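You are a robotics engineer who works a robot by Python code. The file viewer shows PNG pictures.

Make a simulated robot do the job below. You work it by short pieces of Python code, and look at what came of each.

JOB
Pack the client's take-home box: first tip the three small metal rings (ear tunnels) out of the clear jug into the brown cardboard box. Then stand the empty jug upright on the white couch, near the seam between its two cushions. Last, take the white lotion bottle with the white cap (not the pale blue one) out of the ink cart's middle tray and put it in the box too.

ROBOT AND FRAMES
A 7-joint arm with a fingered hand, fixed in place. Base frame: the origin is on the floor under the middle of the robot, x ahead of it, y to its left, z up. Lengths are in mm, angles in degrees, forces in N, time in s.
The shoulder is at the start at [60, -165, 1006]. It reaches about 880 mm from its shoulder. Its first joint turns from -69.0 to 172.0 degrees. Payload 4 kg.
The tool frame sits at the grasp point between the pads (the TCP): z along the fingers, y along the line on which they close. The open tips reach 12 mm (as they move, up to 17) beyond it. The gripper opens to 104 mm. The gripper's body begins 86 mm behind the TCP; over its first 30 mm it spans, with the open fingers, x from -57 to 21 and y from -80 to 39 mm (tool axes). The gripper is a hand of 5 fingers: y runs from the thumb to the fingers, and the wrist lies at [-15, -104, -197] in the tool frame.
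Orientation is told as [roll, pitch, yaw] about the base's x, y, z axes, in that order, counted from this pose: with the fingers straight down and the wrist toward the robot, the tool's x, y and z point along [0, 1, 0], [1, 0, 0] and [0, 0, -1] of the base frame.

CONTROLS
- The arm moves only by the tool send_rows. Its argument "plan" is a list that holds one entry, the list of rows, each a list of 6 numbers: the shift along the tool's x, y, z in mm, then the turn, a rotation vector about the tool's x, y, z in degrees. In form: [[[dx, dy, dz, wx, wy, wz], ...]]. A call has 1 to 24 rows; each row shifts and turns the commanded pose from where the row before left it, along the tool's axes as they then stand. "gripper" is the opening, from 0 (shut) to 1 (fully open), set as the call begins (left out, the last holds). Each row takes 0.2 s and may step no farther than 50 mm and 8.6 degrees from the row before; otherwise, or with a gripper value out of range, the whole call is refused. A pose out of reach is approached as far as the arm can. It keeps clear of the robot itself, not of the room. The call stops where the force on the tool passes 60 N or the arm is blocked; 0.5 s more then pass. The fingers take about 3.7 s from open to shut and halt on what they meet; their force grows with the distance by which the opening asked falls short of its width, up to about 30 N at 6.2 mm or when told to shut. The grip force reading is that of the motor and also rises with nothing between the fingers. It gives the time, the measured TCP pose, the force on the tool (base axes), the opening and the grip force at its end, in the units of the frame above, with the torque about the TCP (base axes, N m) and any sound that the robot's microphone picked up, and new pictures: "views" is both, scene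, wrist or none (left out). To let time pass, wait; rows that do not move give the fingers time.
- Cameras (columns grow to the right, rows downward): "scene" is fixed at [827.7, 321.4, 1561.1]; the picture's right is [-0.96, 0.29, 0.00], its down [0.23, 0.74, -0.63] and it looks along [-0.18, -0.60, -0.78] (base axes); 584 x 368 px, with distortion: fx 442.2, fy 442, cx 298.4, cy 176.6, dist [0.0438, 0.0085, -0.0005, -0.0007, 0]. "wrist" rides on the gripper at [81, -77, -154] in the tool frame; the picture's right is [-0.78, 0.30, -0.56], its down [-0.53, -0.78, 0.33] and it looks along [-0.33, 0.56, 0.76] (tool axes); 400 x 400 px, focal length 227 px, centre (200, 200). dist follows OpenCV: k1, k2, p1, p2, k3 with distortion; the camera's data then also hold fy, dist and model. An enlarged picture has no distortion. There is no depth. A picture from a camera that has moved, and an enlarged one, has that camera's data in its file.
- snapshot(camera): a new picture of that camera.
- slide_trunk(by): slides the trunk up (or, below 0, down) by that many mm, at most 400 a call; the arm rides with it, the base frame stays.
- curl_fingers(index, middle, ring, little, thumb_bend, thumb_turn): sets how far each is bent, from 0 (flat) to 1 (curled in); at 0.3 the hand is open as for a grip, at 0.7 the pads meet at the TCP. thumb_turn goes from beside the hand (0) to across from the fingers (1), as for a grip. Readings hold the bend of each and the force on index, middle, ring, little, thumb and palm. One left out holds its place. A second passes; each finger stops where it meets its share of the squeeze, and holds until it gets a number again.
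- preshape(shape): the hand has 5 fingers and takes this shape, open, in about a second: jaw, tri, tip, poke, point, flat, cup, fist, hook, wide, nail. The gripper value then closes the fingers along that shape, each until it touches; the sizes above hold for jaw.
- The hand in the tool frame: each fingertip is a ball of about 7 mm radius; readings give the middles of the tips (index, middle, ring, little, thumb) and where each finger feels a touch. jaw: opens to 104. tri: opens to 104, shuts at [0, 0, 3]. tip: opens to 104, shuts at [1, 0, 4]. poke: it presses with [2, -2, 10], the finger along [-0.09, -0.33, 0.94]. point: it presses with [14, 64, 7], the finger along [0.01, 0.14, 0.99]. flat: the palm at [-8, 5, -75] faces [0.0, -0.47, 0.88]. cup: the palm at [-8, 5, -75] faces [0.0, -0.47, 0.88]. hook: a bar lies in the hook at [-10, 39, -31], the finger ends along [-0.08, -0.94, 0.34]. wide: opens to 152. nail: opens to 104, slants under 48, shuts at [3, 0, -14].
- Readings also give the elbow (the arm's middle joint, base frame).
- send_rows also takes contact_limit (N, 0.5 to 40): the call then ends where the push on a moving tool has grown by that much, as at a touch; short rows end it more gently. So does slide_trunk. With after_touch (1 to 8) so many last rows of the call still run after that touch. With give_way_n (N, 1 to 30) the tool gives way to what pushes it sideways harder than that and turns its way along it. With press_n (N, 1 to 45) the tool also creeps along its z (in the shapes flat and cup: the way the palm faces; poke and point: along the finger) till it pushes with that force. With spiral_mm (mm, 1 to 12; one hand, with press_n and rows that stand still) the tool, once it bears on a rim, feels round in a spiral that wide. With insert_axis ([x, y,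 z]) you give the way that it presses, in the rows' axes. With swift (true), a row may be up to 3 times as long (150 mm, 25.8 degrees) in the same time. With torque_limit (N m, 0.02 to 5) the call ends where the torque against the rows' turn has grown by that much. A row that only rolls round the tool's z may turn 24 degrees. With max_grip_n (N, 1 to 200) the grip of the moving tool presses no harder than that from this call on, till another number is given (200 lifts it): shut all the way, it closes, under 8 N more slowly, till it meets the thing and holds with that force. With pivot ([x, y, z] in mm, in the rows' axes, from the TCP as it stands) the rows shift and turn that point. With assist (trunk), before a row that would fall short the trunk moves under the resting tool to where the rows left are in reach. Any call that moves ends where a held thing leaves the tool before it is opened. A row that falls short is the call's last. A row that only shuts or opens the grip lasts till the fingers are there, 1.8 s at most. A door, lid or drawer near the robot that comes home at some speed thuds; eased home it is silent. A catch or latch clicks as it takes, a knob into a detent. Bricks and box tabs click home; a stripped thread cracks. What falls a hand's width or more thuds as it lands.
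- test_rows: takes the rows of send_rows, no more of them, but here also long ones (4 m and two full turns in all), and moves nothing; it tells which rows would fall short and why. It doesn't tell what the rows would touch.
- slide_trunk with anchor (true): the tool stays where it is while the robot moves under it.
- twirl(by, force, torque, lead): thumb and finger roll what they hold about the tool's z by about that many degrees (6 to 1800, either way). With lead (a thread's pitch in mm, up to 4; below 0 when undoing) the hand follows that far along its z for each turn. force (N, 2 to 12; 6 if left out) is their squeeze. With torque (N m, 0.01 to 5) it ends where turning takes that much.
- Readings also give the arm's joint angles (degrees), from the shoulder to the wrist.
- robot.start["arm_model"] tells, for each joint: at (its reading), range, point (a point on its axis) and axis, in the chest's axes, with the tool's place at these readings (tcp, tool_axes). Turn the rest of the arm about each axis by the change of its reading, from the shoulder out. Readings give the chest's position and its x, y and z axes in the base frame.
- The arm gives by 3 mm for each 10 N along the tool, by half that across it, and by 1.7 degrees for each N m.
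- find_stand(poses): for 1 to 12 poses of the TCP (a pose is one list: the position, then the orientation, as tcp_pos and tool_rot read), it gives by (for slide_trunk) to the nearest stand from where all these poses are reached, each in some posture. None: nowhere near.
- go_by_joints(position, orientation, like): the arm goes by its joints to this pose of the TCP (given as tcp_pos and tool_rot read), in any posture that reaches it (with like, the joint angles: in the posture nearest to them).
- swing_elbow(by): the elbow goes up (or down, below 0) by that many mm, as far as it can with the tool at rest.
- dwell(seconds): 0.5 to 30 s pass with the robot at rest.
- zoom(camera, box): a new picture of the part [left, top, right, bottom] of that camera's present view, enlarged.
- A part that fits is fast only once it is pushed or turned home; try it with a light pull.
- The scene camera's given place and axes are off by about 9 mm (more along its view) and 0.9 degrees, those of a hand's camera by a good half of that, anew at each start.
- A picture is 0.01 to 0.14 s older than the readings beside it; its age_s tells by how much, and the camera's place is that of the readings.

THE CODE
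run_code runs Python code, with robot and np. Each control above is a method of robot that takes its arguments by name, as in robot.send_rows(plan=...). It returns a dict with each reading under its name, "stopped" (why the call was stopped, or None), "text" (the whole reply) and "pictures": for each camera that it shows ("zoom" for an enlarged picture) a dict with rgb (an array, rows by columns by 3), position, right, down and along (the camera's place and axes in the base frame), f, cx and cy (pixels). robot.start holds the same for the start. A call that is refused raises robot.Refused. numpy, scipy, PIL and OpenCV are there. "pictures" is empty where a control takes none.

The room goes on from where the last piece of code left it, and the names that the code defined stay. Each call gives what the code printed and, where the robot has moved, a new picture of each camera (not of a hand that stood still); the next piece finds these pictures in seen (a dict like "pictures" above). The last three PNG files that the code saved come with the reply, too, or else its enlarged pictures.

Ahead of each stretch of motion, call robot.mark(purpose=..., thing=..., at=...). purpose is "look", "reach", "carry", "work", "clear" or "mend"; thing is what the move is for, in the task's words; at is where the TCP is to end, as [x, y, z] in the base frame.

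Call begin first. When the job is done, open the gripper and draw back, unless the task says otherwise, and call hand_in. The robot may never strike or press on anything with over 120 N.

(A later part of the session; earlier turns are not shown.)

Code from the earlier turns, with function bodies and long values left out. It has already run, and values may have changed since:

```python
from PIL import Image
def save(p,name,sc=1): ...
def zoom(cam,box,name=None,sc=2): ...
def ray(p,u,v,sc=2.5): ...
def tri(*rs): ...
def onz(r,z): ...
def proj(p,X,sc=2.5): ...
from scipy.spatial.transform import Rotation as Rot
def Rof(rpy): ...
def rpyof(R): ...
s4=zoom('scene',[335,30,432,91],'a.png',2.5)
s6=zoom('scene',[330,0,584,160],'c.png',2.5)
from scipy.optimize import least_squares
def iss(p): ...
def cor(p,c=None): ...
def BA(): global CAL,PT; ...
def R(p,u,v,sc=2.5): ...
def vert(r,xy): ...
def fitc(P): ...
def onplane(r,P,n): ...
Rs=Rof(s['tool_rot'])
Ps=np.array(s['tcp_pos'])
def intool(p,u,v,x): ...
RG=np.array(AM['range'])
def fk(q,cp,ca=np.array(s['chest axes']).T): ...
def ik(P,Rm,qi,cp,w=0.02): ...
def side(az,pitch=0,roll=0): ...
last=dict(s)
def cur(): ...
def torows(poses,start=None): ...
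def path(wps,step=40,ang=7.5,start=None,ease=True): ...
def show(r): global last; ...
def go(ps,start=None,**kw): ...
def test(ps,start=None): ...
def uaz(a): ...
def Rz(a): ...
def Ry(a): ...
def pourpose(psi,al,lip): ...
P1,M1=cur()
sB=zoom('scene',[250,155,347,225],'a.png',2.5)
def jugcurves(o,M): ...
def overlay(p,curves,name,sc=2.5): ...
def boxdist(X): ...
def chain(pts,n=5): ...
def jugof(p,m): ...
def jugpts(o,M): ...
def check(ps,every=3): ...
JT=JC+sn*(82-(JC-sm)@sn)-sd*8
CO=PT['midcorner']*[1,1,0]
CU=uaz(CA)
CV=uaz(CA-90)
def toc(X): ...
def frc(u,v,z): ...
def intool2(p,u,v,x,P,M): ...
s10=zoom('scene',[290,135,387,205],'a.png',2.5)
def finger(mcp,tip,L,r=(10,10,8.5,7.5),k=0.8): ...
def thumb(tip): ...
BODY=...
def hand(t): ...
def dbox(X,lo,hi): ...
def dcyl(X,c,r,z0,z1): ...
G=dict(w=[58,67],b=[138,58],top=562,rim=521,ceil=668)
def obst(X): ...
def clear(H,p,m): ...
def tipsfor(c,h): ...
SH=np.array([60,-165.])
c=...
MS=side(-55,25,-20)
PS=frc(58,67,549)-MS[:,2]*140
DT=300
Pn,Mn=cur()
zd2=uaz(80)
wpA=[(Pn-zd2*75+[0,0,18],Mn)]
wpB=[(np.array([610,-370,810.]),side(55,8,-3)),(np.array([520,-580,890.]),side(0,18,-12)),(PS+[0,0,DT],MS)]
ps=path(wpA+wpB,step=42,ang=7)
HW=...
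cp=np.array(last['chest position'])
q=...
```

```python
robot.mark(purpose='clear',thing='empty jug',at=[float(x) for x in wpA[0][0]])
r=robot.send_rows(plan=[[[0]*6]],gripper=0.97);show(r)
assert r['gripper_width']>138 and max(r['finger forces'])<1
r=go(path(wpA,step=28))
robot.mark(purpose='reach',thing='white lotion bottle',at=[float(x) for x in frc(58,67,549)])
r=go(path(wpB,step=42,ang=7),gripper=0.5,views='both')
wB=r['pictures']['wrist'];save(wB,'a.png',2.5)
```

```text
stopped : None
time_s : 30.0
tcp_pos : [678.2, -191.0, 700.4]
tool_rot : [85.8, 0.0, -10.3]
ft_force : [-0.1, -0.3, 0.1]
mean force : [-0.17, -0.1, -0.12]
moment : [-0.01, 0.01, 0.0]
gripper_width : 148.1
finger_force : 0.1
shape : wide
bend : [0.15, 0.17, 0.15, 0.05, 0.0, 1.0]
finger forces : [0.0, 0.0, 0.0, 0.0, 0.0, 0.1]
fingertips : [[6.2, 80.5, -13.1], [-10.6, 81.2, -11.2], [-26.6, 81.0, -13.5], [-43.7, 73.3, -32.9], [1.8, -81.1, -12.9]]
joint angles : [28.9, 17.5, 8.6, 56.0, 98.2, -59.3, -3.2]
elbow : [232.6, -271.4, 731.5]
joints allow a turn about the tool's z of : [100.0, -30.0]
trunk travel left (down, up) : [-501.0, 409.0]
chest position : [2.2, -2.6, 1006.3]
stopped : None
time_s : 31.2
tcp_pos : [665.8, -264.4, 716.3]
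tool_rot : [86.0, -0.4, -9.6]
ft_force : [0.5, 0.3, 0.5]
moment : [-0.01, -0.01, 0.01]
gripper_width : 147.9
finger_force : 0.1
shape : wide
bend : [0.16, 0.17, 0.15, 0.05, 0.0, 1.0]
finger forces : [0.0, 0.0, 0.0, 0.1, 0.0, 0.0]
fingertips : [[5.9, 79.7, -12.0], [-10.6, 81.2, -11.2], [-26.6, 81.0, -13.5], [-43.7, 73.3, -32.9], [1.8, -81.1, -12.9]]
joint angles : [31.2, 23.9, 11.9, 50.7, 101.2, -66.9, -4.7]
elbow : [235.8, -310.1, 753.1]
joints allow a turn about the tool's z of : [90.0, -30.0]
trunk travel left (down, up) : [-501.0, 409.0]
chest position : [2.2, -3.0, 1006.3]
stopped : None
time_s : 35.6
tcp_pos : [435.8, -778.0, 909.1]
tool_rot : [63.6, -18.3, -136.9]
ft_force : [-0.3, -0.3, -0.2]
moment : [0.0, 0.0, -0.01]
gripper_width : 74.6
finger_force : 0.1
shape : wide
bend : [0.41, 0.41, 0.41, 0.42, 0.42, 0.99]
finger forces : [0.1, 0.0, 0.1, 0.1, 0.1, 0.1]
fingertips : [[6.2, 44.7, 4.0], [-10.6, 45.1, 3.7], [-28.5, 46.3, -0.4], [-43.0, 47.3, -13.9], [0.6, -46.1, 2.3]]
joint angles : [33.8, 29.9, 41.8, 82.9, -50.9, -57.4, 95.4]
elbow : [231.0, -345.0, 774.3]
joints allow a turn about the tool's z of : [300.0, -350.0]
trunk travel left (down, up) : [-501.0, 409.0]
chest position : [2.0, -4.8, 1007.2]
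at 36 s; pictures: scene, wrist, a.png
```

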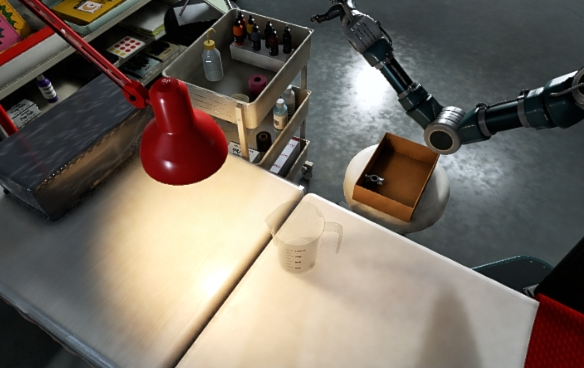

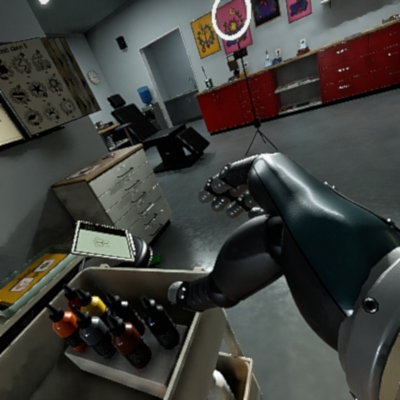

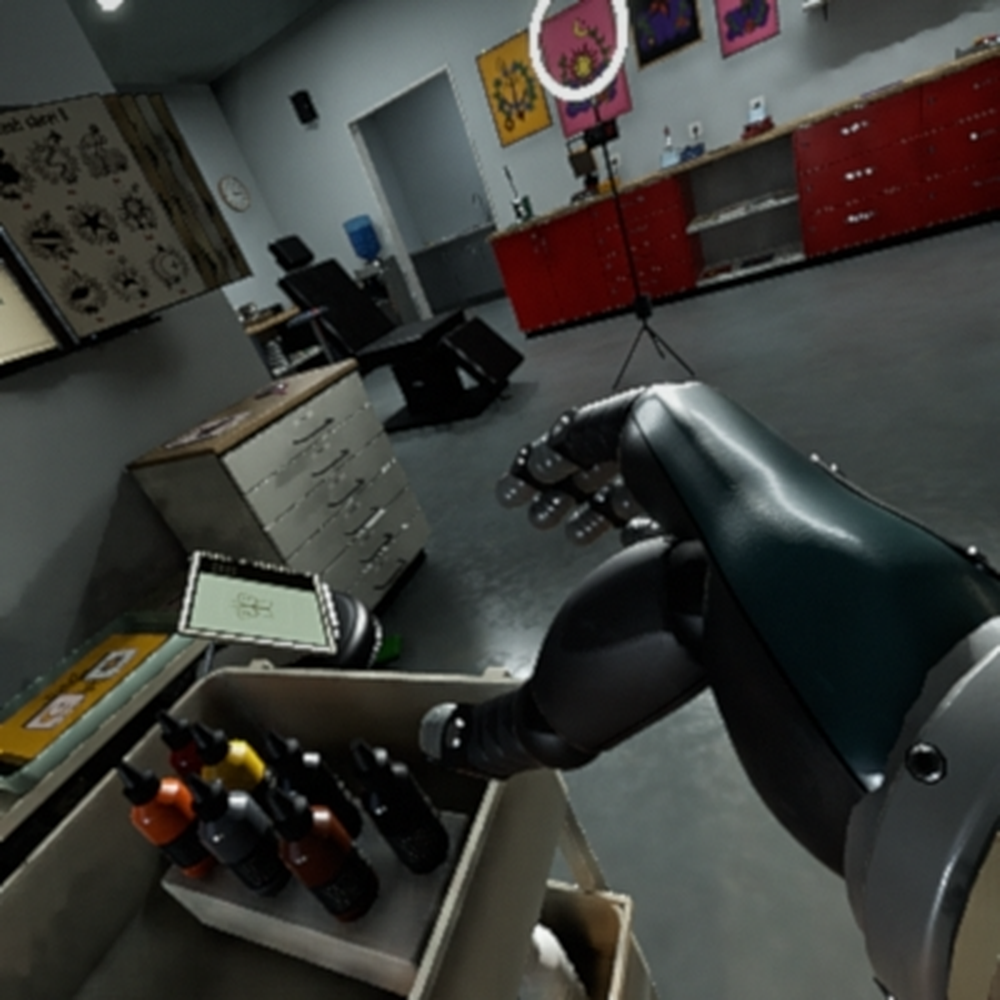

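```python
def gsave(p,name,sc=2.5,g=0.6):
    im=np.asarray(p['rgb']).astype(float)/255
    im=Image.fromarray((im**g*255).astype('uint8'));im.resize((int(im.width*sc),int(im.height*sc)),Image.LANCZOS).save(name)
wB2=zoom('wrist',[150,260,290,400]);gsave(wB2,'a.png')
print(proj(cor(wB2),PT['midcorner']))
Pn,Mn=cur();q=np.array(last['joint angles']);cp=np.array(last['chest position']);print(fk(q,cp)[0],Pn)
def ikel(P,Rm,qi,cp,ez):
    def f(q):
        p,r,pt=fk(q,cp);return np.r_[p-P,Rot.from_matrix(r@Rm.T).as_rotvec()*300,(pt[3,2]-ez)*.3,(q-qi)*.01]
    return least_squares(f,np.clip(qi,RG[:,0]+.1,RG[:,1]-.1),bounds=(RG[:,0],RG[:,1])).x
QS={}
for ez in range(790,1200,30):
    q=ikel(Pn,Mn,q,cp,ez);QS[ez]=q;print(ez,q,fk(q,cp)[2][3])
```

```text
None (400, 400, 3) 648.5 142.9 -171.4
[[728.2 701.2]]
[ 436.3 -775.7  914.1] [ 435.8 -778.   909.1]
790 [ 43.3  21.8  52.2  82.2 -59.3 -46.8  86.9] [ 282.7 -306.6  790. ]
820 [ 52.8  16.   62.1  82.2 -65.8 -36.6  79. ] [ 323.6 -276.1  820. ]
850 [ 60.1  12.8  69.6  82.2 -70.  -29.   73.3] [ 348.7 -259.2  850. ]
880 [ 66.5  10.9  76.3  82.2 -73.  -22.4  68.2] [ 366.2 -248.7  880. ]
910 [ 72.5   9.8  82.4  82.2 -74.9 -16.3  62.9] [ 378.6 -242.7  910. ]
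940 [ 78.2   9.3  88.3  82.2 -74.9 -10.5  56.1] [ 386.9 -240.2  940. ]
970 [ 83.8   9.4  94.   82.2 -67.2  -4.9  42. ] [ 391.5 -240.8  970. ]
1000 [ 89.2  10.1  99.5  82.3  24.5  -1.9 -55.9] [ 392.7 -244.2  998.9]
1030 [  94.9   11.3  105.4   82.2   72.2   -7.1 -110.3] [ 390.3 -251.  1030. ]
1060 [ 100.6   13.2  111.3   82.2   75.3  -13.1 -120.3] [ 384. -261. 1060.]
1090 [ 106.5   15.8  117.5   82.2   74.   -19.6 -126.7] [ 373.1 -274.9 1090. ]
1120 [ 113.    19.5  124.2   82.2   71.   -26.8 -132.5] [ 355.8 -294.4 1120. ]
1150 [ 120.8   25.2  132.4   82.2   66.2  -35.9 -139.3] [ 327.2 -323.4 1150. ]
1180 [ 134.7   39.   147.    82.3   54.8  -52.7 -152.7] [ 256.3 -387.8 1176.1]
at 36 s; pictures: a.png
```

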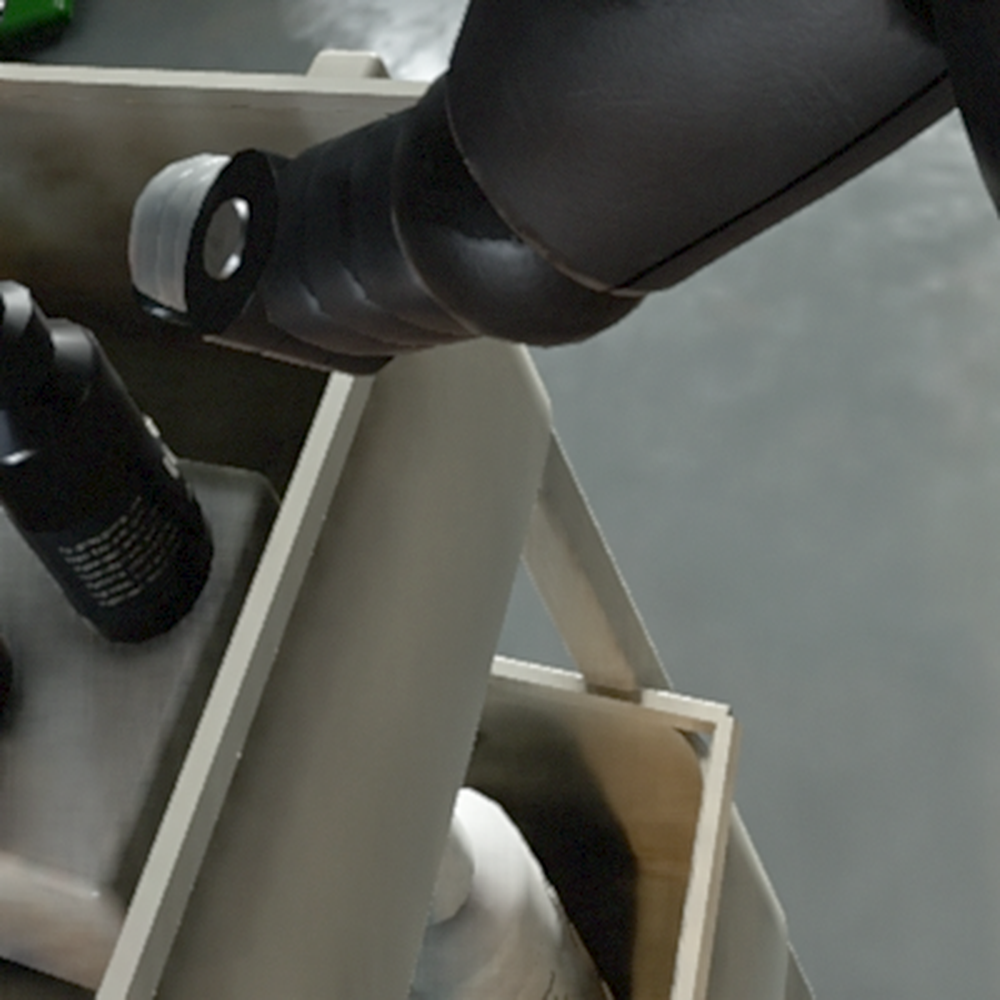

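```python
qn=np.array(last['joint angles'])
q=np.array([15,60,5,82,-30,-80,120.])
QS={}
for ez in range(850,1200,40):
    q=ikel(Pn,Mn,q,cp,ez);QS[ez]=q
    dev=[fk(qn+(q-qn)*t,cp) for t in np.linspace(0,1,11)]
    print(ez,q,fk(q,cp)[2][3],'mid',dev[5][0],min(clear(HW,d[0],d[1])['ceil'] for d in dev))
def armpts(q,cp):
    pt=fk(q,cp)[2];return np.concatenate([chain([(*pt[1],60),(*pt[2],55),(*(pt[2]*.5+pt[3]*.5),45),(*pt[3],66),(*pt[4],44),(*(pt[4]*.5+pt[5]*.5),36),(*pt[5],48)],6)])
def simarm(ps,q,cp,every=2):
    for i,(p,m) in enumerate(ps):
        q,e=ik(p,m,q,cp);A=armpts(q,cp);pt=fk(q,cp)[2]
        if i%every==0 or i==len(ps)-1: print(i,p,q,'err %.1f'%e,'elb',pt[3],'wr',pt[5],'box %.0f'%(boxdist(A[:,:3])-A[:,3]).min())
    return q
cp2=cp-[0,0,300]
for ez in (1050,1130):
    st=(Pn-[0,0,300],Mn)
    ps=path([(frc(58,67,549),MS),(frc(62,35,620),side(-55,-5,-20)),(frc(70,-70,680),side(-55,0,-20))],start=st)
    simarm(ps,QS[ez],cp2)
```

```text
850 [ 10.4  60.4  15.7  82.2 -21.5 -79.1 127.3] [ 110.  -463.8  850. ] mid [ 440.1 -780.6  930.2] 127.0
890 [  6.1  68.8   9.2  82.2 -13.  -81.9 136.1] [  93.9 -483.7  890. ] mid [ 446.1 -780.2  939.7] 127.0
930 [  3.5  76.5   2.3  82.2  -5.1 -83.1 144.3] [  86.3 -496.3  930. ] mid [ 456.4 -777.1  950. ] 127.0
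970 [  6.1  83.9  -9.2  82.2   2.5 -83.3 152.2] [  85.4 -503.2  970. ] mid [ 480.6 -764.7  966. ] 127.0
1010 [ 121.5   88.1 -133.1   82.2    9.8  -82.5  159.7] [  90.5 -504.9 1008.9] mid [ 654.1 -547.8 1212.4] 126.9
1050 [ 133.4   86.3 -147.    81.3   11.7  -82.5  161.5] [  97.  -504.1 1017.6] mid [ 665.6 -521.9 1231. ] 125.2
1090 [ 132.3   85.  -147.    80.5   12.9  -82.5  162.3] [ 102.5 -503.3 1021.8] mid [ 672.3 -518.9 1222.5] 123.7
1130 [ 131.5   84.  -147.    79.7   13.9  -82.6  162.9] [ 107.4 -502.5 1025.3] mid [ 677.9 -516.3 1215. ] 122.5
1170 [ 130.8   83.  -147.    79.    14.8  -82.6  163.4] [ 111.8 -501.7 1028.3] mid [ 682.8 -514.1 1208.4] 121.6
0 [ 456.1 -805.7  590.5] [ 123.9   79.6 -147.    71.2   17.4  -74.7  167.9] err 0.0 elb [ 130.8 -497.9  733.5] wr [ 419.8 -588.3  628.2] box 64
2 [ 499.  -865.1  557.4] [  96.4   63.5 -140.3   38.2   33.3  -54.7  171.8] err 0.0 elb [ 225.3 -464.1  710. ] wr [ 461.6 -647.9  595.4] box 47
4 [ 511.6 -882.8  552.5] [  78.7   55.6 -125.3   15.8   31.7  -46.   172. ] err 0.0 elb [ 260.8 -436.7  655.5] wr [ 471.7 -663.7  573.2] box 24
6 [ 501.1 -870.8  593.1] [ 48.6  54.5 -15.2  29.2 -57.4 -51.4 172. ] err 0.1 elb [ 225.6 -439.2  588.2] wr [ 462.3 -653.3  557.8] box -41
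8 [ 480.  -847.8  634.7] [ 38.3  44.1  24.5  46.7 -86.2 -44.9 165.6] err 0.0 elb [ 223.5 -408.   531.1] wr [ 445.2 -635.9  572.2] box -54
10 [ 437.2 -803.8  667.4] [ 26.9  37.9  36.   74.  -68.7 -45.7 137.7] err 0.0 elb [ 193.9 -383.8  481.7] wr [ 400.8 -589.7  614. ] box -84
11 [ 417.7 -783.8  680. ] [ 23.5  36.2  38.6  83.2 -62.2 -48.  128.6] err 0.0 elb [ 182.2 -376.2  468.3] wr [ 380.8 -569.   630.1] box -98
0 [ 456.1 -805.7  590.5] [ 123.9   79.6 -147.    71.2   17.4  -74.7  167.9] err 0.0 elb [ 130.8 -497.9  733.5] wr [ 419.8 -588.3  628.2] box 64
2 [ 499.  -865.1  557.4] [  96.4   63.5 -140.3   38.2   33.3  -54.7  171.8] err 0.0 elb [ 225.3 -464.1  710. ] wr [ 461.6 -647.9  595.4] box 47
4 [ 511.6 -882.8  552.5] [  78.7   55.6 -125.3   15.8   31.7  -46.   172. ] err 0.0 elb [ 260.8 -436.7  655.5] wr [ 471.7 -663.7  573.2] box 24
6 [ 501.1 -870.8  593.1] [ 48.6  54.5 -15.2  29.2 -57.4 -51.4 172. ] err 0.1 elb [ 225.6 -439.2  588.2] wr [ 462.3 -653.3  557.8] box -41
8 [ 480.  -847.8  634.7] [ 38.3  44.1  24.5  46.7 -86.2 -44.9 165.6] err 0.0 elb [ 223.5 -408.   531.1] wr [ 445.2 -635.9  572.2] box -54
10 [ 437.2 -803.8  667.4] [ 26.9  37.9  36.   74.  -68.7 -45.7 137.7] err 0.0 elb [ 193.9 -383.8  481.6] wr [ 400.8 -589.7  614. ] box -84
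11 [ 417.7 -783.8  680. ] [ 23.5  36.2  38.6  83.2 -62.2 -48.  128.6] err 0.0 elb [ 182.2 -376.2  468.3] wr [ 380.8 -569.   630.1] box -98
at 36 s; pictures: none, as the robot has not moved
```

```python
def couchdist(X):
    n=np.array([0.725,0.689]);a=np.maximum(169-X[:,:2]@n,0);return np.hypot(a,np.maximum(X[:,2]-627,0))
def simarm(ps,q,cp,every=2):
    for i,(p,m) in enumerate(ps):
        q,e=ik(p,m,q,cp);A=armpts(q,cp);pt=fk(q,cp)[2]
        if i%every==0 or i==len(ps)-1: print(i,p,q,'err %.1f'%e,'elb',pt[3],'wr',pt[5],'box %.0f couch %.0f'%((boxdist(A[:,:3])-A[:,3]).min(),(couchdist(A[:,:3])-A[:,3]).min()))
    return q
for qq in ([106.5,15.8,117.5,82.2,74,-19.6,-126.7],[106.5,15.8,117.5,82.2,-106,19.6,53.3],[120.8,25.2,132.4,82.2,-114,35.9,41]):
    qq=np.array(qq);dev=[fk(qn+(qq-qn)*t,cp) for t in np.linspace(0,1,11)]
    print('mid',dev[3][0],dev[5][0],dev[8][0],min(clear(HW,d[0],d[1])['ceil'] for d in dev))
    ps=path([(frc(58,67,549),MS),(frc(62,35,620),side(-55,-5,-20)),(frc(70,-70,680),side(-55,0,-20))],start=st,step=15,ang=3)
    simarm(ps,qq,cp2,3)
```

```text
mid [ 460.1 -790.7  955.1] [ 443.7 -803.   997.3] [ 401.5 -816.6  976.3] 126.6
0 [ 443.9 -789.1  601.3] [ 105.1   17.8  118.3   78.    79.1  -19.6 -131.8] err 0.0 elb [ 371.2 -286.3  780.7] wr [ 407.9 -571.6  639. ] box 70 couch 116
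3 [ 471.7 -827.3  577.1] [ 102.6   27.4  126.    61.4   92.5  -24.2 -151.9] err 0.0 elb [ 351.3 -336.4  759.6] wr [ 435.1 -609.9  614.9] box 67 couch 131
6 [ 498.2 -864.   557.7] [  99.    41.1  146.3   39.3   92.4  -33.5 -172. ] err 0.3 elb [ 309.9 -397.3  729.4] wr [ 460.6 -646.6  595.6] box 48 couch 175
9 [ 512.1 -883.4  549.1] [  93.7   42.8  147.    33.2   94.6  -31.7 -172. ] err 17.1 elb [ 303.9 -404.6  706.1] wr [ 458.  -657.3  583. ] box 35 couch 175
12 [ 509.8 -880.8  560.2] [  83.1   44.4  147.    19.7  103.3  -36.8 -171.8] err 0.0 elb [ 293.3 -410.9  662.3] wr [ 469.3 -660.9  565.9] box 18 couch 176
15 [ 501.9 -871.7  590.3] [  85.    40.2  136.7   28.6   96.3  -40.5 -149.9] err 0.0 elb [ 310.1 -395.3  670.8] wr [ 462.8 -653.8  558.4] box 10 couch 155
18 [ 490.8 -859.2  620.4] [  85.2   37.3  130.9   34.1   93.1  -46.3 -135.4] err 0.0 elb [ 320.8 -383.4  672. ] wr [ 456.8 -648.5  553.6] box 6 couch 140
21 [ 470.6 -838.   643.6] [  93.5   29.   123.    54.3   85.9  -42.1 -123.4] err 0.0 elb [ 350.7 -345.1  713.8] wr [ 435.4 -625.5  583.5] box 36 couch 109
24 [ 442.9 -809.6  663.9] [  98.6   21.6  117.9   71.2   77.3  -39.2 -111.4] err 0.0 elb [ 369.  -307.1  743.9] wr [ 406.6 -595.7  609.6] box 58 couch 97
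27 [ 417.7 -783.8  680. ] [ 102.4   16.5  115.3   83.2   68.9  -38.4 -102.4] err 0.0 elb [ 376.7 -279.3  767.5] wr [ 380.7 -569.   630.2] box 50 couch 100
mid [ 333.  -834.8  986.8] [ 293.5 -847.2  965.5] [ 339.8 -824.2  908.5] 126.6
0 [ 443.9 -789.1  601.3] [ 105.1   17.8  118.3   78.  -100.9   19.6   48.1] err 0.0 elb [ 371.2 -286.3  780.6] wr [ 407.9 -571.6  639. ] box 70 couch 116
3 [ 471.7 -827.3  577.1] [102.6  27.4 126.   61.4 -87.5  24.2  28.1] err 0.0 elb [ 351.3 -336.4  759.6] wr [ 435.1 -609.9  614.9] box 67 couch 131
6 [ 498.2 -864.   557.7] [ 96.4  38.6 138.8  39.1 -77.7  30.3   7. ] err 0.0 elb [ 318.9 -388.   720.9] wr [ 460.8 -646.8  595.7] box 48 couch 160
9 [ 512.1 -883.4  549.1] [ 82.9  45.9 147.   14.6 -58.6  34.5 -14.4] err 0.0 elb [ 286.4 -417.2  662.2] wr [ 473.8 -666.3  587.3] box 36 couch 185
12 [ 509.8 -880.8  560.2] [ 81.6  42.9 137.1  19.7 -64.7  35.    7.1] err 0.0 elb [ 296.5 -406.9  657.4] wr [ 469.4 -660.9  565.9] box 18 couch 170
15 [ 501.9 -871.7  590.3] [ 82.1  38.2 126.1  28.6 -70.4  37.4  28.9] err 0.0 elb [ 314.7 -388.2  659.8] wr [ 462.9 -653.8  558.4] box 10 couch 145
18 [ 490.8 -859.2  620.4] [ 81.1  35.  119.8  34.1 -72.7  42.2  43.5] err 0.0 elb [ 325.4 -374.5  655.9] wr [ 456.8 -648.5  553.7] box 6 couch 127
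21 [ 470.6 -838.   643.6] [ 86.3  25.7 111.7  54.3 -79.1  34.5  55.9] err 0.0 elb [ 358.6 -329.7  680.3] wr [ 435.4 -625.5  583.5] box 31 couch 80
24 [ 442.9 -809.6  663.9] [ 87.2  17.4 104.8  71.2 -88.1  27.   70.7] err 0.0 elb [ 379.4 -285.7  686.4] wr [ 406.7 -595.7  609.6] box 39 couch 42
27 [ 417.7 -783.8  680. ] [  88.    11.9  101.3   83.2 -101.7   23.5   86.1] err 0.0 elb [ 389.8 -254.5  691.8] wr [ 380.8 -569.   630.1] box 42 couch 24
mid [ 280.6 -854.2 1007.3] [ 222.6 -867.1  963.3] [ 301.1 -835.1  880.5] 120.4
0 [ 443.9 -789.1  601.3] [ 118.6   26.9  133.4   78.  -111.5   35.4   38.2] err 0.0 elb [ 328.2 -332.5  837.1] wr [ 407.9 -571.6  639. ] box 72 couch 190
3 [ 471.7 -827.3  577.1] [ 110.9   33.9  138.8   61.4 -102.6   34.4   26.2] err 0.0 elb [ 323.5 -366.2  790.8] wr [ 435.1 -609.9  614.9] box 67 couch 182
6 [ 498.2 -864.   557.7] [ 99.1  41.4 147.   39.1 -88.2  33.9   7.8] err 0.0 elb [ 309.  -398.3  729.8] wr [ 460.8 -646.8  595.7] box 48 couch 176
9 [ 512.1 -883.4  549.1] [ 82.9  45.9 147.   14.6 -58.6  34.5 -14.4] err 0.0 elb [ 286.4 -417.2  662.2] wr [ 473.8 -666.3  587.3] box 36 couch 185
12 [ 509.8 -880.8  560.2] [ 81.6  42.9 137.1  19.7 -64.7  35.    7.1] err 0.0 elb [ 296.5 -406.9  657.4] wr [ 469.4 -660.9  565.9] box 18 couch 170
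15 [ 501.9 -871.7  590.3] [ 82.1  38.2 126.1  28.6 -70.4  37.4  28.9] err 0.0 elb [ 314.7 -388.2  659.8] wr [ 462.9 -653.8  558.4] box 10 couch 145
18 [ 490.8 -859.2  620.4] [ 81.1  35.  119.8  34.1 -72.7  42.2  43.5] err 0.0 elb [ 325.4 -374.5  655.9] wr [ 456.8 -648.5  553.7] box 6 couch 127
21 [ 470.6 -838.   643.6] [ 86.3  25.7 111.7  54.3 -79.1  34.5  55.9] err 0.0 elb [ 358.6 -329.7  680.3] wr [ 435.4 -625.5  583.5] box 31 couch 80
24 [ 442.9 -809.6  663.9] [ 87.2  17.4 104.8  71.2 -88.1  27.   70.7] err 0.0 elb [ 379.4 -285.7  686.4] wr [ 406.7 -595.7  609.6] box 39 couch 42
27 [ 417.7 -783.8  680. ] [  88.    11.9  101.3   83.2 -101.7   23.5   86.1] err 0.0 elb [ 389.8 -254.5  691.8] wr [ 380.8 -569.   630.1] box 42 couch 24
at 36 s; pictures: none, as the robot has not moved
```

```python
r=robot.swing_elbow(by=170);show(r)
qn=np.array(last['joint angles']);qq=np.array([113,19.5,124.2,82.2,-109,26.8,47.5])
print([fk(qn+(qq-qn)*t,cp)[0] for t in (0,.25,.5,.75,1)])
```

```text
stopped : None
time_s : 37.4
tcp_pos : [437.2, -778.7, 909.5]
tool_rot : [63.6, -18.4, -136.7]
ft_force : [0.1, -0.2, -0.1]
moment : [0.03, 0.0, -0.02]
gripper_width : 74.6
finger_force : 0.1
shape : wide
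bend : [0.41, 0.41, 0.41, 0.42, 0.42, 0.99]
finger forces : [0.0, 0.1, 0.0, 0.1, 0.1, 0.0]
fingertips : [[6.2, 44.7, 4.0], [-10.6, 45.1, 3.7], [-28.5, 46.3, -0.4], [-43.0, 47.3, -13.9], [0.6, -46.1, 2.3]]
joint angles : [78.6, 9.0, 88.1, 82.8, -72.7, -10.6, 53.7]
elbow : [386.8, -235.3, 941.0]
trunk travel left (down, up) : [-501.0, 409.0]
chest position : [1.5, -3.9, 1006.8]
[array([ 436.4, -776.1,  913.3]), array([ 405.8, -791.2,  913.1]), array([ 395.3, -795.5,  907.1]), array([ 405.9, -790.9,  902.9]), array([ 435.7, -778.2,  908.7])]
at 37 s; pictures: scene, wrist
```

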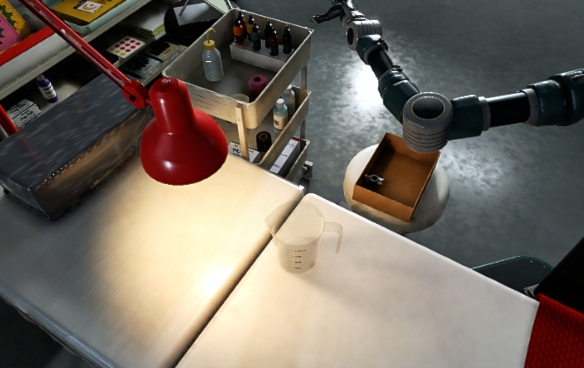

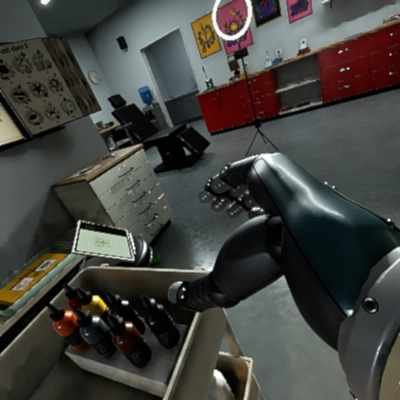

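```python
r=robot.go_by_joints(position=[float(x) for x in PS+[0,0,300]],orientation=[float(x) for x in rpyof(MS)],like=[float(x) for x in qq]);show(r)
assert r['elbow'][2]>1050
r=robot.slide_trunk(by=-195);show(r)
wC=robot.snapshot(camera='wrist')['pictures']['wrist']
c=proj(cor(wC),frc(70,40,560),1)[0];print(c)
x0=int(np.clip(c[0]-80,0,240));y0=int(np.clip(c[1]-80,0,240))
wC2=zoom('wrist',[x0,y0,x0+160,y0+160]);gsave(wC2,'a.png')
s11=zoom('scene',[424,180,584,340]);gsave(s11,'b.png')
```

```text
stopped : None
time_s : 39.6
tcp_pos : [442.3, -779.6, 907.4]
tool_rot : [63.5, -17.9, -136.1]
ft_force : [-1.0, -0.6, -0.5]
moment : [-0.03, -0.02, -0.03]
gripper_width : 74.6
finger_force : 0.1
shape : wide
bend : [0.41, 0.41, 0.41, 0.42, 0.42, 0.99]
finger forces : [0.1, 0.0, 0.0, 0.0, 0.1, 0.0]
fingertips : [[6.2, 44.7, 4.0], [-10.6, 45.1, 3.7], [-28.5, 46.3, -0.4], [-43.0, 47.3, -13.9], [0.6, -46.1, 2.3]]
joint angles : [80.4, 9.3, 89.9, 82.2, -70.1, -9.2, 49.3]
elbow : [388.3, -238.1, 950.4]
trunk travel left (down, up) : [-501.0, 409.0]
chest position : [1.5, -3.9, 1006.4]
Traceback (most recent call last):
  File "code30", line 3, in <module>
    assert r['elbow'][2]>1050
           ^^^^^^^^^^^^^^^^^^
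AssertionError
at 40 s; pictures: scene, wrist
```

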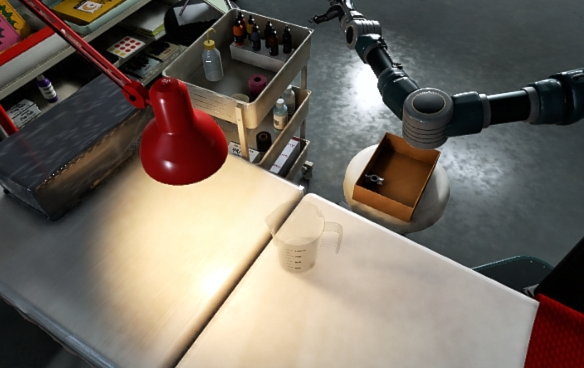

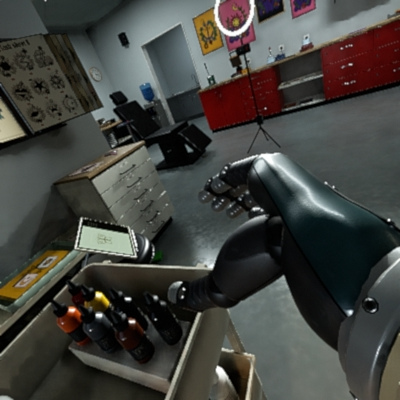

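```python
qn=np.array(last['joint angles']);cp=np.array(last['chest position'])
f0=fk(qn,cp);ps=[fk(qn+np.array([0,0,0,0,0,d,0]),cp)[:2] for d in (4,9,14,18)]
print([toc(p) for p,m in ps],rpyof(ps[-1][1]))
r=go(ps,start=f0[:2])
assert r['joint angles'][5]>3
r=robot.swing_elbow(by=175);show(r)
```

```text
[array([ 85.9, -59.2, 926.4]), array([ 82.3, -60.7, 945.2]), array([ 80. , -63.2, 964.2]), array([ 79.1, -66. , 979.3])] [  78.4  -29.5 -145.4]
stopped : None
time_s : 40.8
tcp_pos : [429.1, -781.9, 976.0]
tool_rot : [78.4, -29.7, -145.6]
ft_force : [-0.4, 0.8, 0.7]
moment : [0.03, 0.04, 0.01]
gripper_width : 74.6
finger_force : 0.2
shape : wide
bend : [0.41, 0.41, 0.41, 0.42, 0.42, 0.99]
finger forces : [0.1, 0.0, 0.0, 0.0, 0.0, 0.1]
fingertips : [[6.2, 44.7, 4.0], [-10.6, 45.1, 3.7], [-28.5, 46.3, -0.4], [-43.0, 47.3, -13.9], [0.6, -46.1, 2.3]]
joint angles : [81.7, 9.1, 91.2, 82.2, -72.3, 10.5, 49.9]
elbow : [390.1, -237.4, 955.8]
joints allow a turn about the tool's z of : [140.0, -120.0]
trunk travel left (down, up) : [-501.0, 409.0]
chest position : [1.4, -3.9, 1006.5]
stopped : None
time_s : 42.1
tcp_pos : [428.8, -782.8, 975.5]
tool_rot : [78.5, -29.7, -145.6]
ft_force : [-0.2, 0.6, -1.0]
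moment : [0.01, -0.01, -0.01]
gripper_width : 74.6
finger_force : 0.1
shape : wide
bend : [0.41, 0.41, 0.41, 0.42, 0.42, 0.99]
finger forces : [0.0, 0.0, 0.0, 0.0, 0.1, 0.1]
fingertips : [[6.2, 44.7, 4.0], [-10.6, 45.1, 3.7], [-28.5, 46.3, -0.4], [-43.0, 47.3, -13.9], [0.6, -46.1, 2.3]]
joint angles : [87.7, 9.7, 98.0, 82.0, -84.7, 17.3, 55.6]
elbow : [388.9, -242.5, 991.8]
trunk travel left (down, up) : [-501.0, 409.0]
chest position : [3.7, -4.0, 1008.9]
at 42 s; pictures: scene, wrist
```

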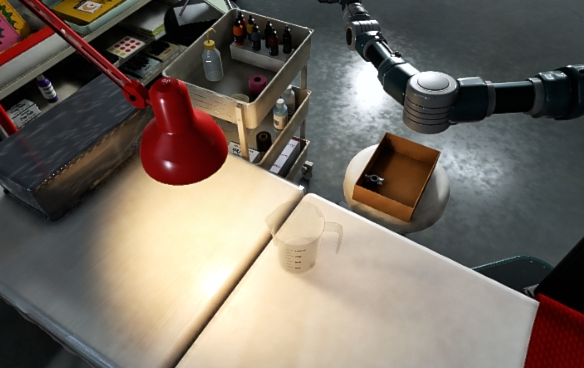

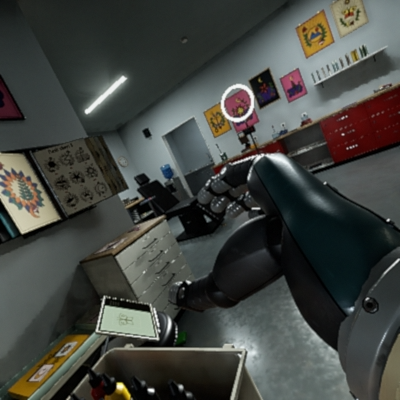

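```python
print(r['text'])
s11=zoom('scene',[384,0,584,180]);gsave(s11,'b.png')
qn=np.array(last['joint angles']);cp=np.array(last['chest position']);Pn,Mn=cur()
for DT in (260,290):
    st=(Pn-[0,0,DT],Mn)
    ps=path([(frc(72,0,590),MS),(frc(58,67,549),MS),(frc(62,40,615),side(-55,3,-20)),(frc(70,-70,690),side(-55,3,-20))],start=st,step=15,ang=3)
    simarm(ps,qn,cp-[0,0,DT],3)
```

```text
time_s: 42.1
tcp_pos: [428.8, -782.8, 975.5]
tool_rot: [78.5, -29.7, -145.6]
ft_force: [-0.2, 0.6, -1.0]
moment: [0.01, -0.01, -0.01]
gripper_width: 74.6
finger_force: 0.1
shape: wide
bend: [0.41, 0.41, 0.41, 0.42, 0.42, 0.99]
finger forces: [0.0, 0.0, 0.0, 0.0, 0.1, 0.1]
fingertips: [[6.2, 44.7, 4.0], [-10.6, 45.1, 3.7], [-28.5, 46.3, -0.4], [-43.0, 47.3, -13.9], [0.6, -46.1, 2.3]]
joint angles: [87.7, 9.7, 98.0, 82.0, -84.7, 17.3, 55.6]
elbow: [388.9, -242.5, 991.8]
trunk travel left (down, up): [-501.0, 409.0]
chest position: [3.7, -4.0, 1008.9]
chest axes: [[1.0, 0.0, -0.0027], [0.0, 1.0, 0.0035], [0.0027, -0.0035, 1.0]]
None (372, 584, 3) 922.3 -44.5 365.1
0 [ 430.2 -783.7  707.1] [ 87.2  10.6  99.   80.8 -84.4  17.1  55.4] err 0.0 elb [ 393.1 -246.6  729.7] wr [ 403.6 -563.2  680.3] box 89 couch 50
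3 [ 436.  -788.6  678.8] [ 87.1  11.8 101.5  78.6 -83.6  16.2  53.9] err 0.0 elb [ 391.3 -253.3  727.9] wr [ 407.1 -567.3  665. ] box 79 couch 51
6 [ 444.9 -797.9  648. ] [ 87.8  14.3 105.3  74.6 -81.9  15.9  49.8] err 0.0 elb [ 387.3 -267.4  730.9] wr [ 413.1 -576.5  649.8] box 74 couch 61
9 [ 456.9 -811.6  617.5] [ 89.8  18.7 110.9  68.3 -79.3  16.4  41.9] err 0.0 elb [ 379.2 -291.2  740.4] wr [ 421.9 -591.6  636.9] box 76 couch 82
12 [ 471.6 -829.   589.7] [ 92.7  25.2 119.   59.5 -75.7  18.2  29.4] err 0.0 elb [ 363.4 -325.4  753.5] wr [ 433.2 -612.   627.9] box 80 couch 115
15 [ 497.  -862.5  562. ] [ 87.9  37.5 134.2  36.  -67.5  28.1   8.1] err 0.0 elb [ 323.4 -383.1  725.2] wr [ 458.6 -645.5  600.2] box 52 couch 155
18 [ 512.3 -883.6  549.2] [ 72.3  46.9 145.5   6.9 -50.4  35.9 -12.7] err 6.9 elb [ 271.6 -420.7  665.1] wr [ 467.9 -661.6  586.2] box 34 couch 199
21 [ 508.2 -878.7  568.3] [ 70.3  46.1 138.5   6.9 -53.7  38.6   2. ] err 1.1 elb [ 271.  -418.9  658.5] wr [ 466.9 -658.1  573.6] box 23 couch 197
24 [ 499.8 -868.6  600.7] [ 67.4  47.4 136.6   2.  -56.4  44.5  10.5] err 9.3 elb [ 260.7 -424.3  651. ] wr [ 467.7 -656.   572. ] box 17 couch 205
27 [ 488.9 -856.3  626. ] [ 68.   47.3 136.1   2.  -59.9  47.8  15.3] err 24.0 elb [ 262.  -424.1  653. ] wr [ 470.  -655.5  576. ] box 20 couch 205
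30 [ 471.7 -838.4  647.2] [ 69.6  47.3 139.4   2.  -63.7  50.   14.4] err 50.3 elb [ 264.9 -423.4  657.4] wr [ 474.8 -655.   586.4] box 28 couch 204
33 [ 450.9 -817.2  665.8] [ 70.7  47.2 145.4   2.  -70.1  53.   13.9] err 79.8 elb [ 268.  -421.8  659.7] wr [ 479.6 -653.3  593.4] box 33 couch 201
36 [ 430.1 -796.3  681.5] [ 71.5  46.9 147.    2.  -71.9  56.1  13.5] err 108.1 elb [ 270.7 -420.3  661.7] wr [ 484.2 -650.9  598.1] box 37 couch 199
38 [ 417.7 -783.8  690. ] [ 71.9  46.7 147.    2.  -72.   58.1  13.3] err 124.6 elb [ 272.2 -419.4  662.8] wr [ 487.  -649.1  600.5] box 38 couch 197
0 [ 431.1 -784.7  677.7] [ 87.6  10.8  99.1  80.5 -84.4  16.9  54.9] err 0.0 elb [ 393.  -247.7  701.6] wr [ 404.3 -564.2  651.9] box 63 couch 26
3 [ 440.1 -793.3  651.3] [ 88.6  12.7 102.   77.3 -83.3  15.6  51.6] err 0.0 elb [ 390.3 -258.4  706.8] wr [ 410.3 -571.8  642.1] box 61 couch 36
6 [ 452.3 -806.6  622.9] [ 91.2  16.4 106.9  71.9 -81.   15.1  44.3] err 0.0 elb [ 384.  -278.9  719.7] wr [ 419.  -585.7  633.6] box 66 couch 58
9 [ 467.8 -824.5  595.4] [ 95.7  22.7 115.1  63.8 -77.4  16.4  31.1] err 0.0 elb [ 369.1 -312.6  741. ] wr [ 430.3 -606.5  628.6] box 79 couch 97
12 [ 491.2 -854.5  568. ] [ 94.8  33.3 127.8  46.1 -70.9  24.4  12.7] err 0.0 elb [ 338.6 -364.7  729.7] wr [ 452.8 -637.5  606.1] box 58 couch 137
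15 [ 512.  -883.3  549.2] [ 77.6  47.2 147.    8.6 -52.2  35.8 -17.4] err 0.2 elb [ 277.4 -421.5  654.5] wr [ 473.4 -666.1  587.5] box 30 couch 194
18 [ 509.4 -880.1  563. ] [ 71.5  48.4 145.    2.  -53.9  39.5  -7.3] err 3.4 elb [ 264.  -426.4  634.3] wr [ 471.8 -662.6  572.5] box 11 couch 194
21 [ 501.3 -870.4  595.7] [ 71.2  48.1 140.9   2.  -59.8  43.4   5.5] err 14.4 elb [ 264.3 -426.1  634.1] wr [ 473.2 -660.8  570.3] box 9 couch 194
24 [ 490.6 -858.2  623.2] [ 71.6  48.  139.9   2.  -64.5  47.1  12.4] err 27.7 elb [ 265.3 -425.8  635.5] wr [ 475.1 -660.   573. ] box 11 couch 194
27 [ 473.4 -840.1  645.4] [ 73.6  47.9 143.6   2.  -68.7  49.2  11.1] err 53.8 elb [ 268.6 -425.   641.4] wr [ 480.3 -659.4  586.4] box 21 couch 194
30 [ 452.  -818.4  664.9] [ 75.1  47.7 147.    2.  -72.4  52.1  10.1] err 83.8 elb [ 272.  -423.6  645.7] wr [ 485.7 -657.4  596.4] box 27 couch 194
33 [ 430.4 -796.7  681.2] [ 76.2  47.4 147.    2.  -72.5  55.3   9.3] err 112.9 elb [ 275.  -422.2  649.6] wr [ 491.1 -654.6  604.2] box 32 couch 194
35 [ 417.7 -783.8  690. ] [ 76.9  47.1 147.    2.  -72.6  57.2   8.8] err 129.7 elb [ 276.9 -421.2  651.7] wr [ 494.5 -652.6  608.5] box 34 couch 194
at 42 s; pictures: b.png
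```

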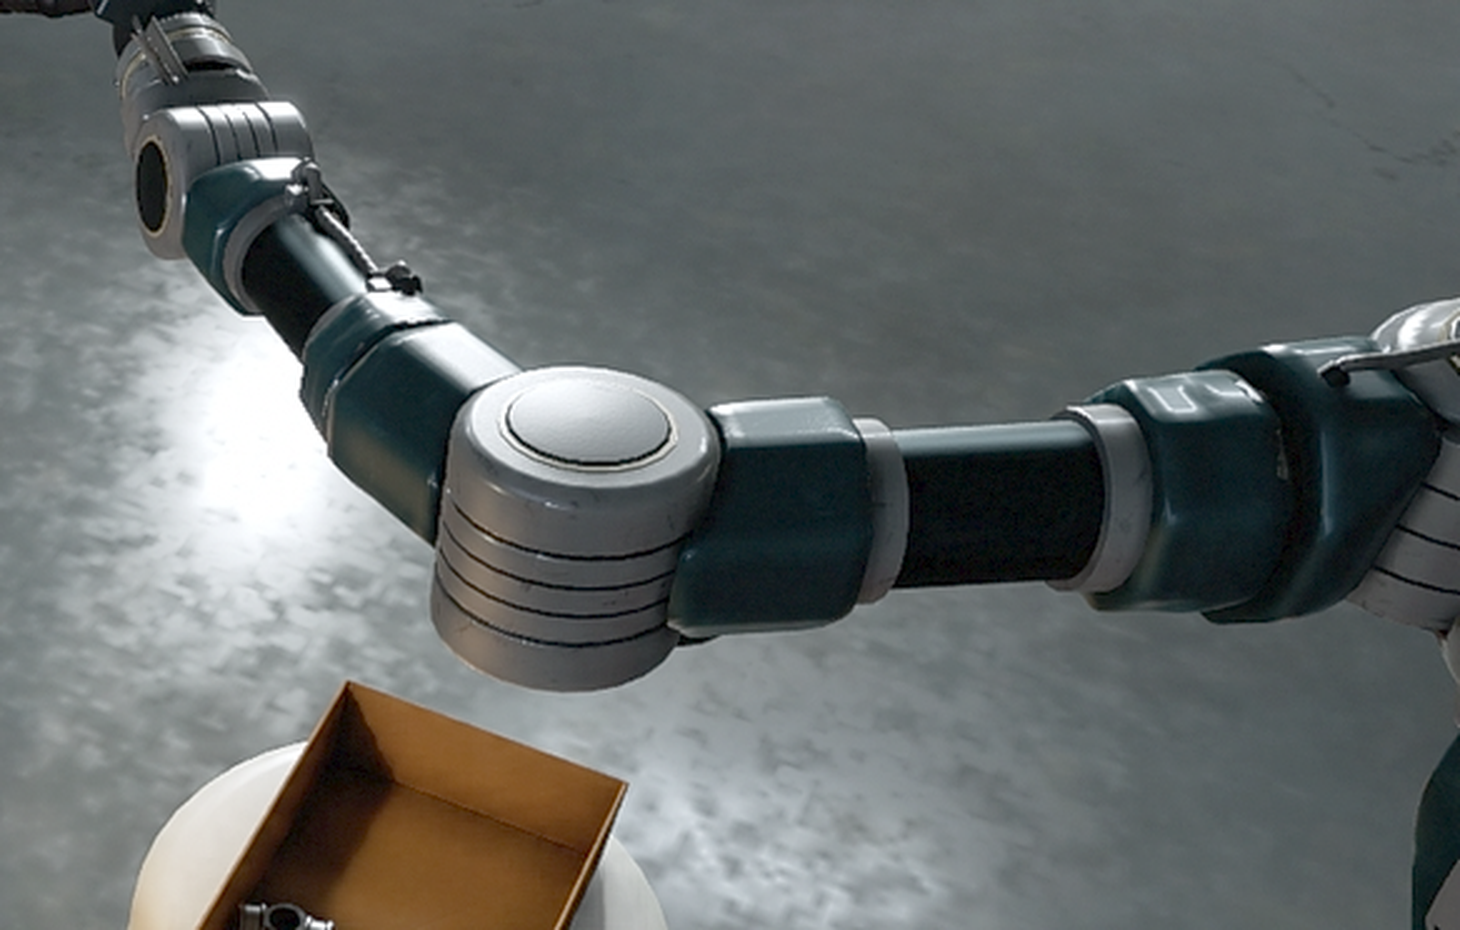

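```python
r=robot.slide_trunk(by=-195);show(r)
s11=zoom('scene',[444,170,584,340]);gsave(s11,'b.png',g=0.5)
```

```text
stopped : None
time_s : 45.3
tcp_pos : [427.8, -783.0, 783.4]
tool_rot : [78.5, -29.7, -145.6]
ft_force : [0.0, -0.9, 0.6]
moment : [0.01, -0.01, -0.04]
gripper_width : 74.6
finger_force : 0.1
shape : wide
bend : [0.41, 0.41, 0.41, 0.42, 0.42, 0.99]
finger forces : [0.0, 0.0, 0.0, 0.0, 0.0, 0.1]
fingertips : [[6.2, 44.7, 4.0], [-10.6, 45.1, 3.7], [-28.5, 46.3, -0.4], [-43.0, 47.3, -13.9], [0.6, -46.1, 2.3]]
joint angles : [87.9, 9.9, 97.9, 81.8, -84.6, 17.2, 55.2]
elbow : [392.8, -244.6, 799.9]
trunk travel left (down, up) : [-309.0, 601.0]
chest position : [1.6, -3.0, 813.4]
None (372, 584, 3) 977.2 -81.9 14.3
at 45 s; pictures: scene, wrist, b.png
```

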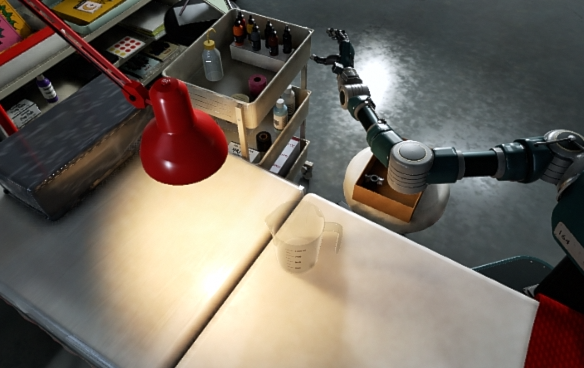

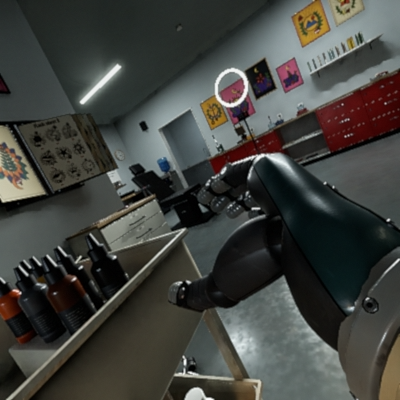

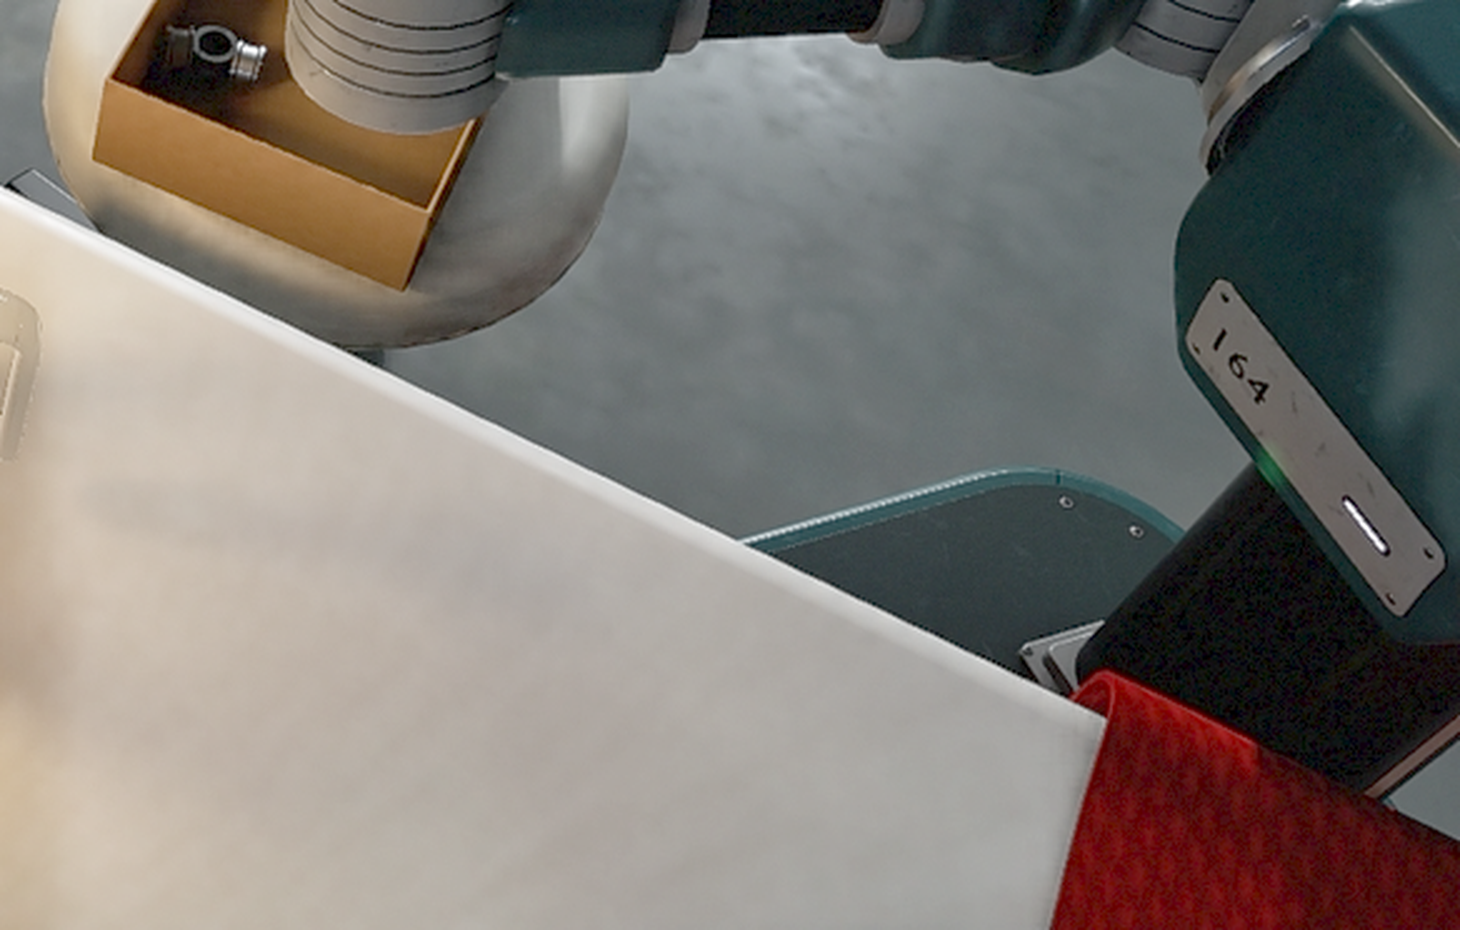

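```python
for x in (100,110,120,130,140):
    print(x,[onplane(R(s11,*uv),np.array([x,0,0]),np.array([1.,0,0])) for uv in [(1224,298),(1428,552),(1391,598),(1400,640)]])
print([onz(R(s11,*uv),z) for uv in [(1110,672),(1460,842)] for z in (615,632)])
for z in (660,680,700): print(onz(R(s11,1415,643),z),onz(R(s11,1460,637),z))
wC=zoom('wrist',[150,280,270,400]);gsave(wC,'a.png');print(proj(cor(wC),PT['midcorner']),proj(cor(wC),frc(58,67,562)))
```

```text
100 [array([100. , -50. , 721.9]), array([100. ,  71.9, 723.3]), array([100. ,  75.1, 691.1]), array([100. ,  88.3, 680.4])]
110 [array([110. , -44.9, 733.5]), array([110. ,  75.3, 734.8]), array([110. ,  78.5, 703.1]), array([110. ,  91.5, 692.6])]
120 [array([120. , -39.8, 745.1]), array([120. ,  78.7, 746.4]), array([120. ,  81.9, 715.1]), array([120. ,  94.7, 704.7])]
130 [array([130. , -34.7, 756.7]), array([130. ,  82.2, 758. ]), array([130. ,  85.2, 727.1]), array([130. ,  97.9, 716.9])]
140 [array([140. , -29.7, 768.2]), array([140. ,  85.6, 769.5]), array([140. ,  88.6, 739.1]), array([140. , 101.1, 729. ])]
[array([173. ,  49.4, 615. ]), array([184.7,  54.3, 632. ]), array([ 82.5, 151. , 615. ]), array([ 95.8, 154.1, 632. ])]
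[ 78.2  85.7 660. ] [ 59.   88.5 660. ]
[ 94.8  90.9 680. ] [ 76.   93.7 680. ]
[111.4  96.1 700. ] [ 93.   98.8 700. ]
None (400, 400, 3) 756.6 166.7 -266.7
[[919.6 836.3]] [[371.9 969.1]]
at 45 s; pictures: a.png
```

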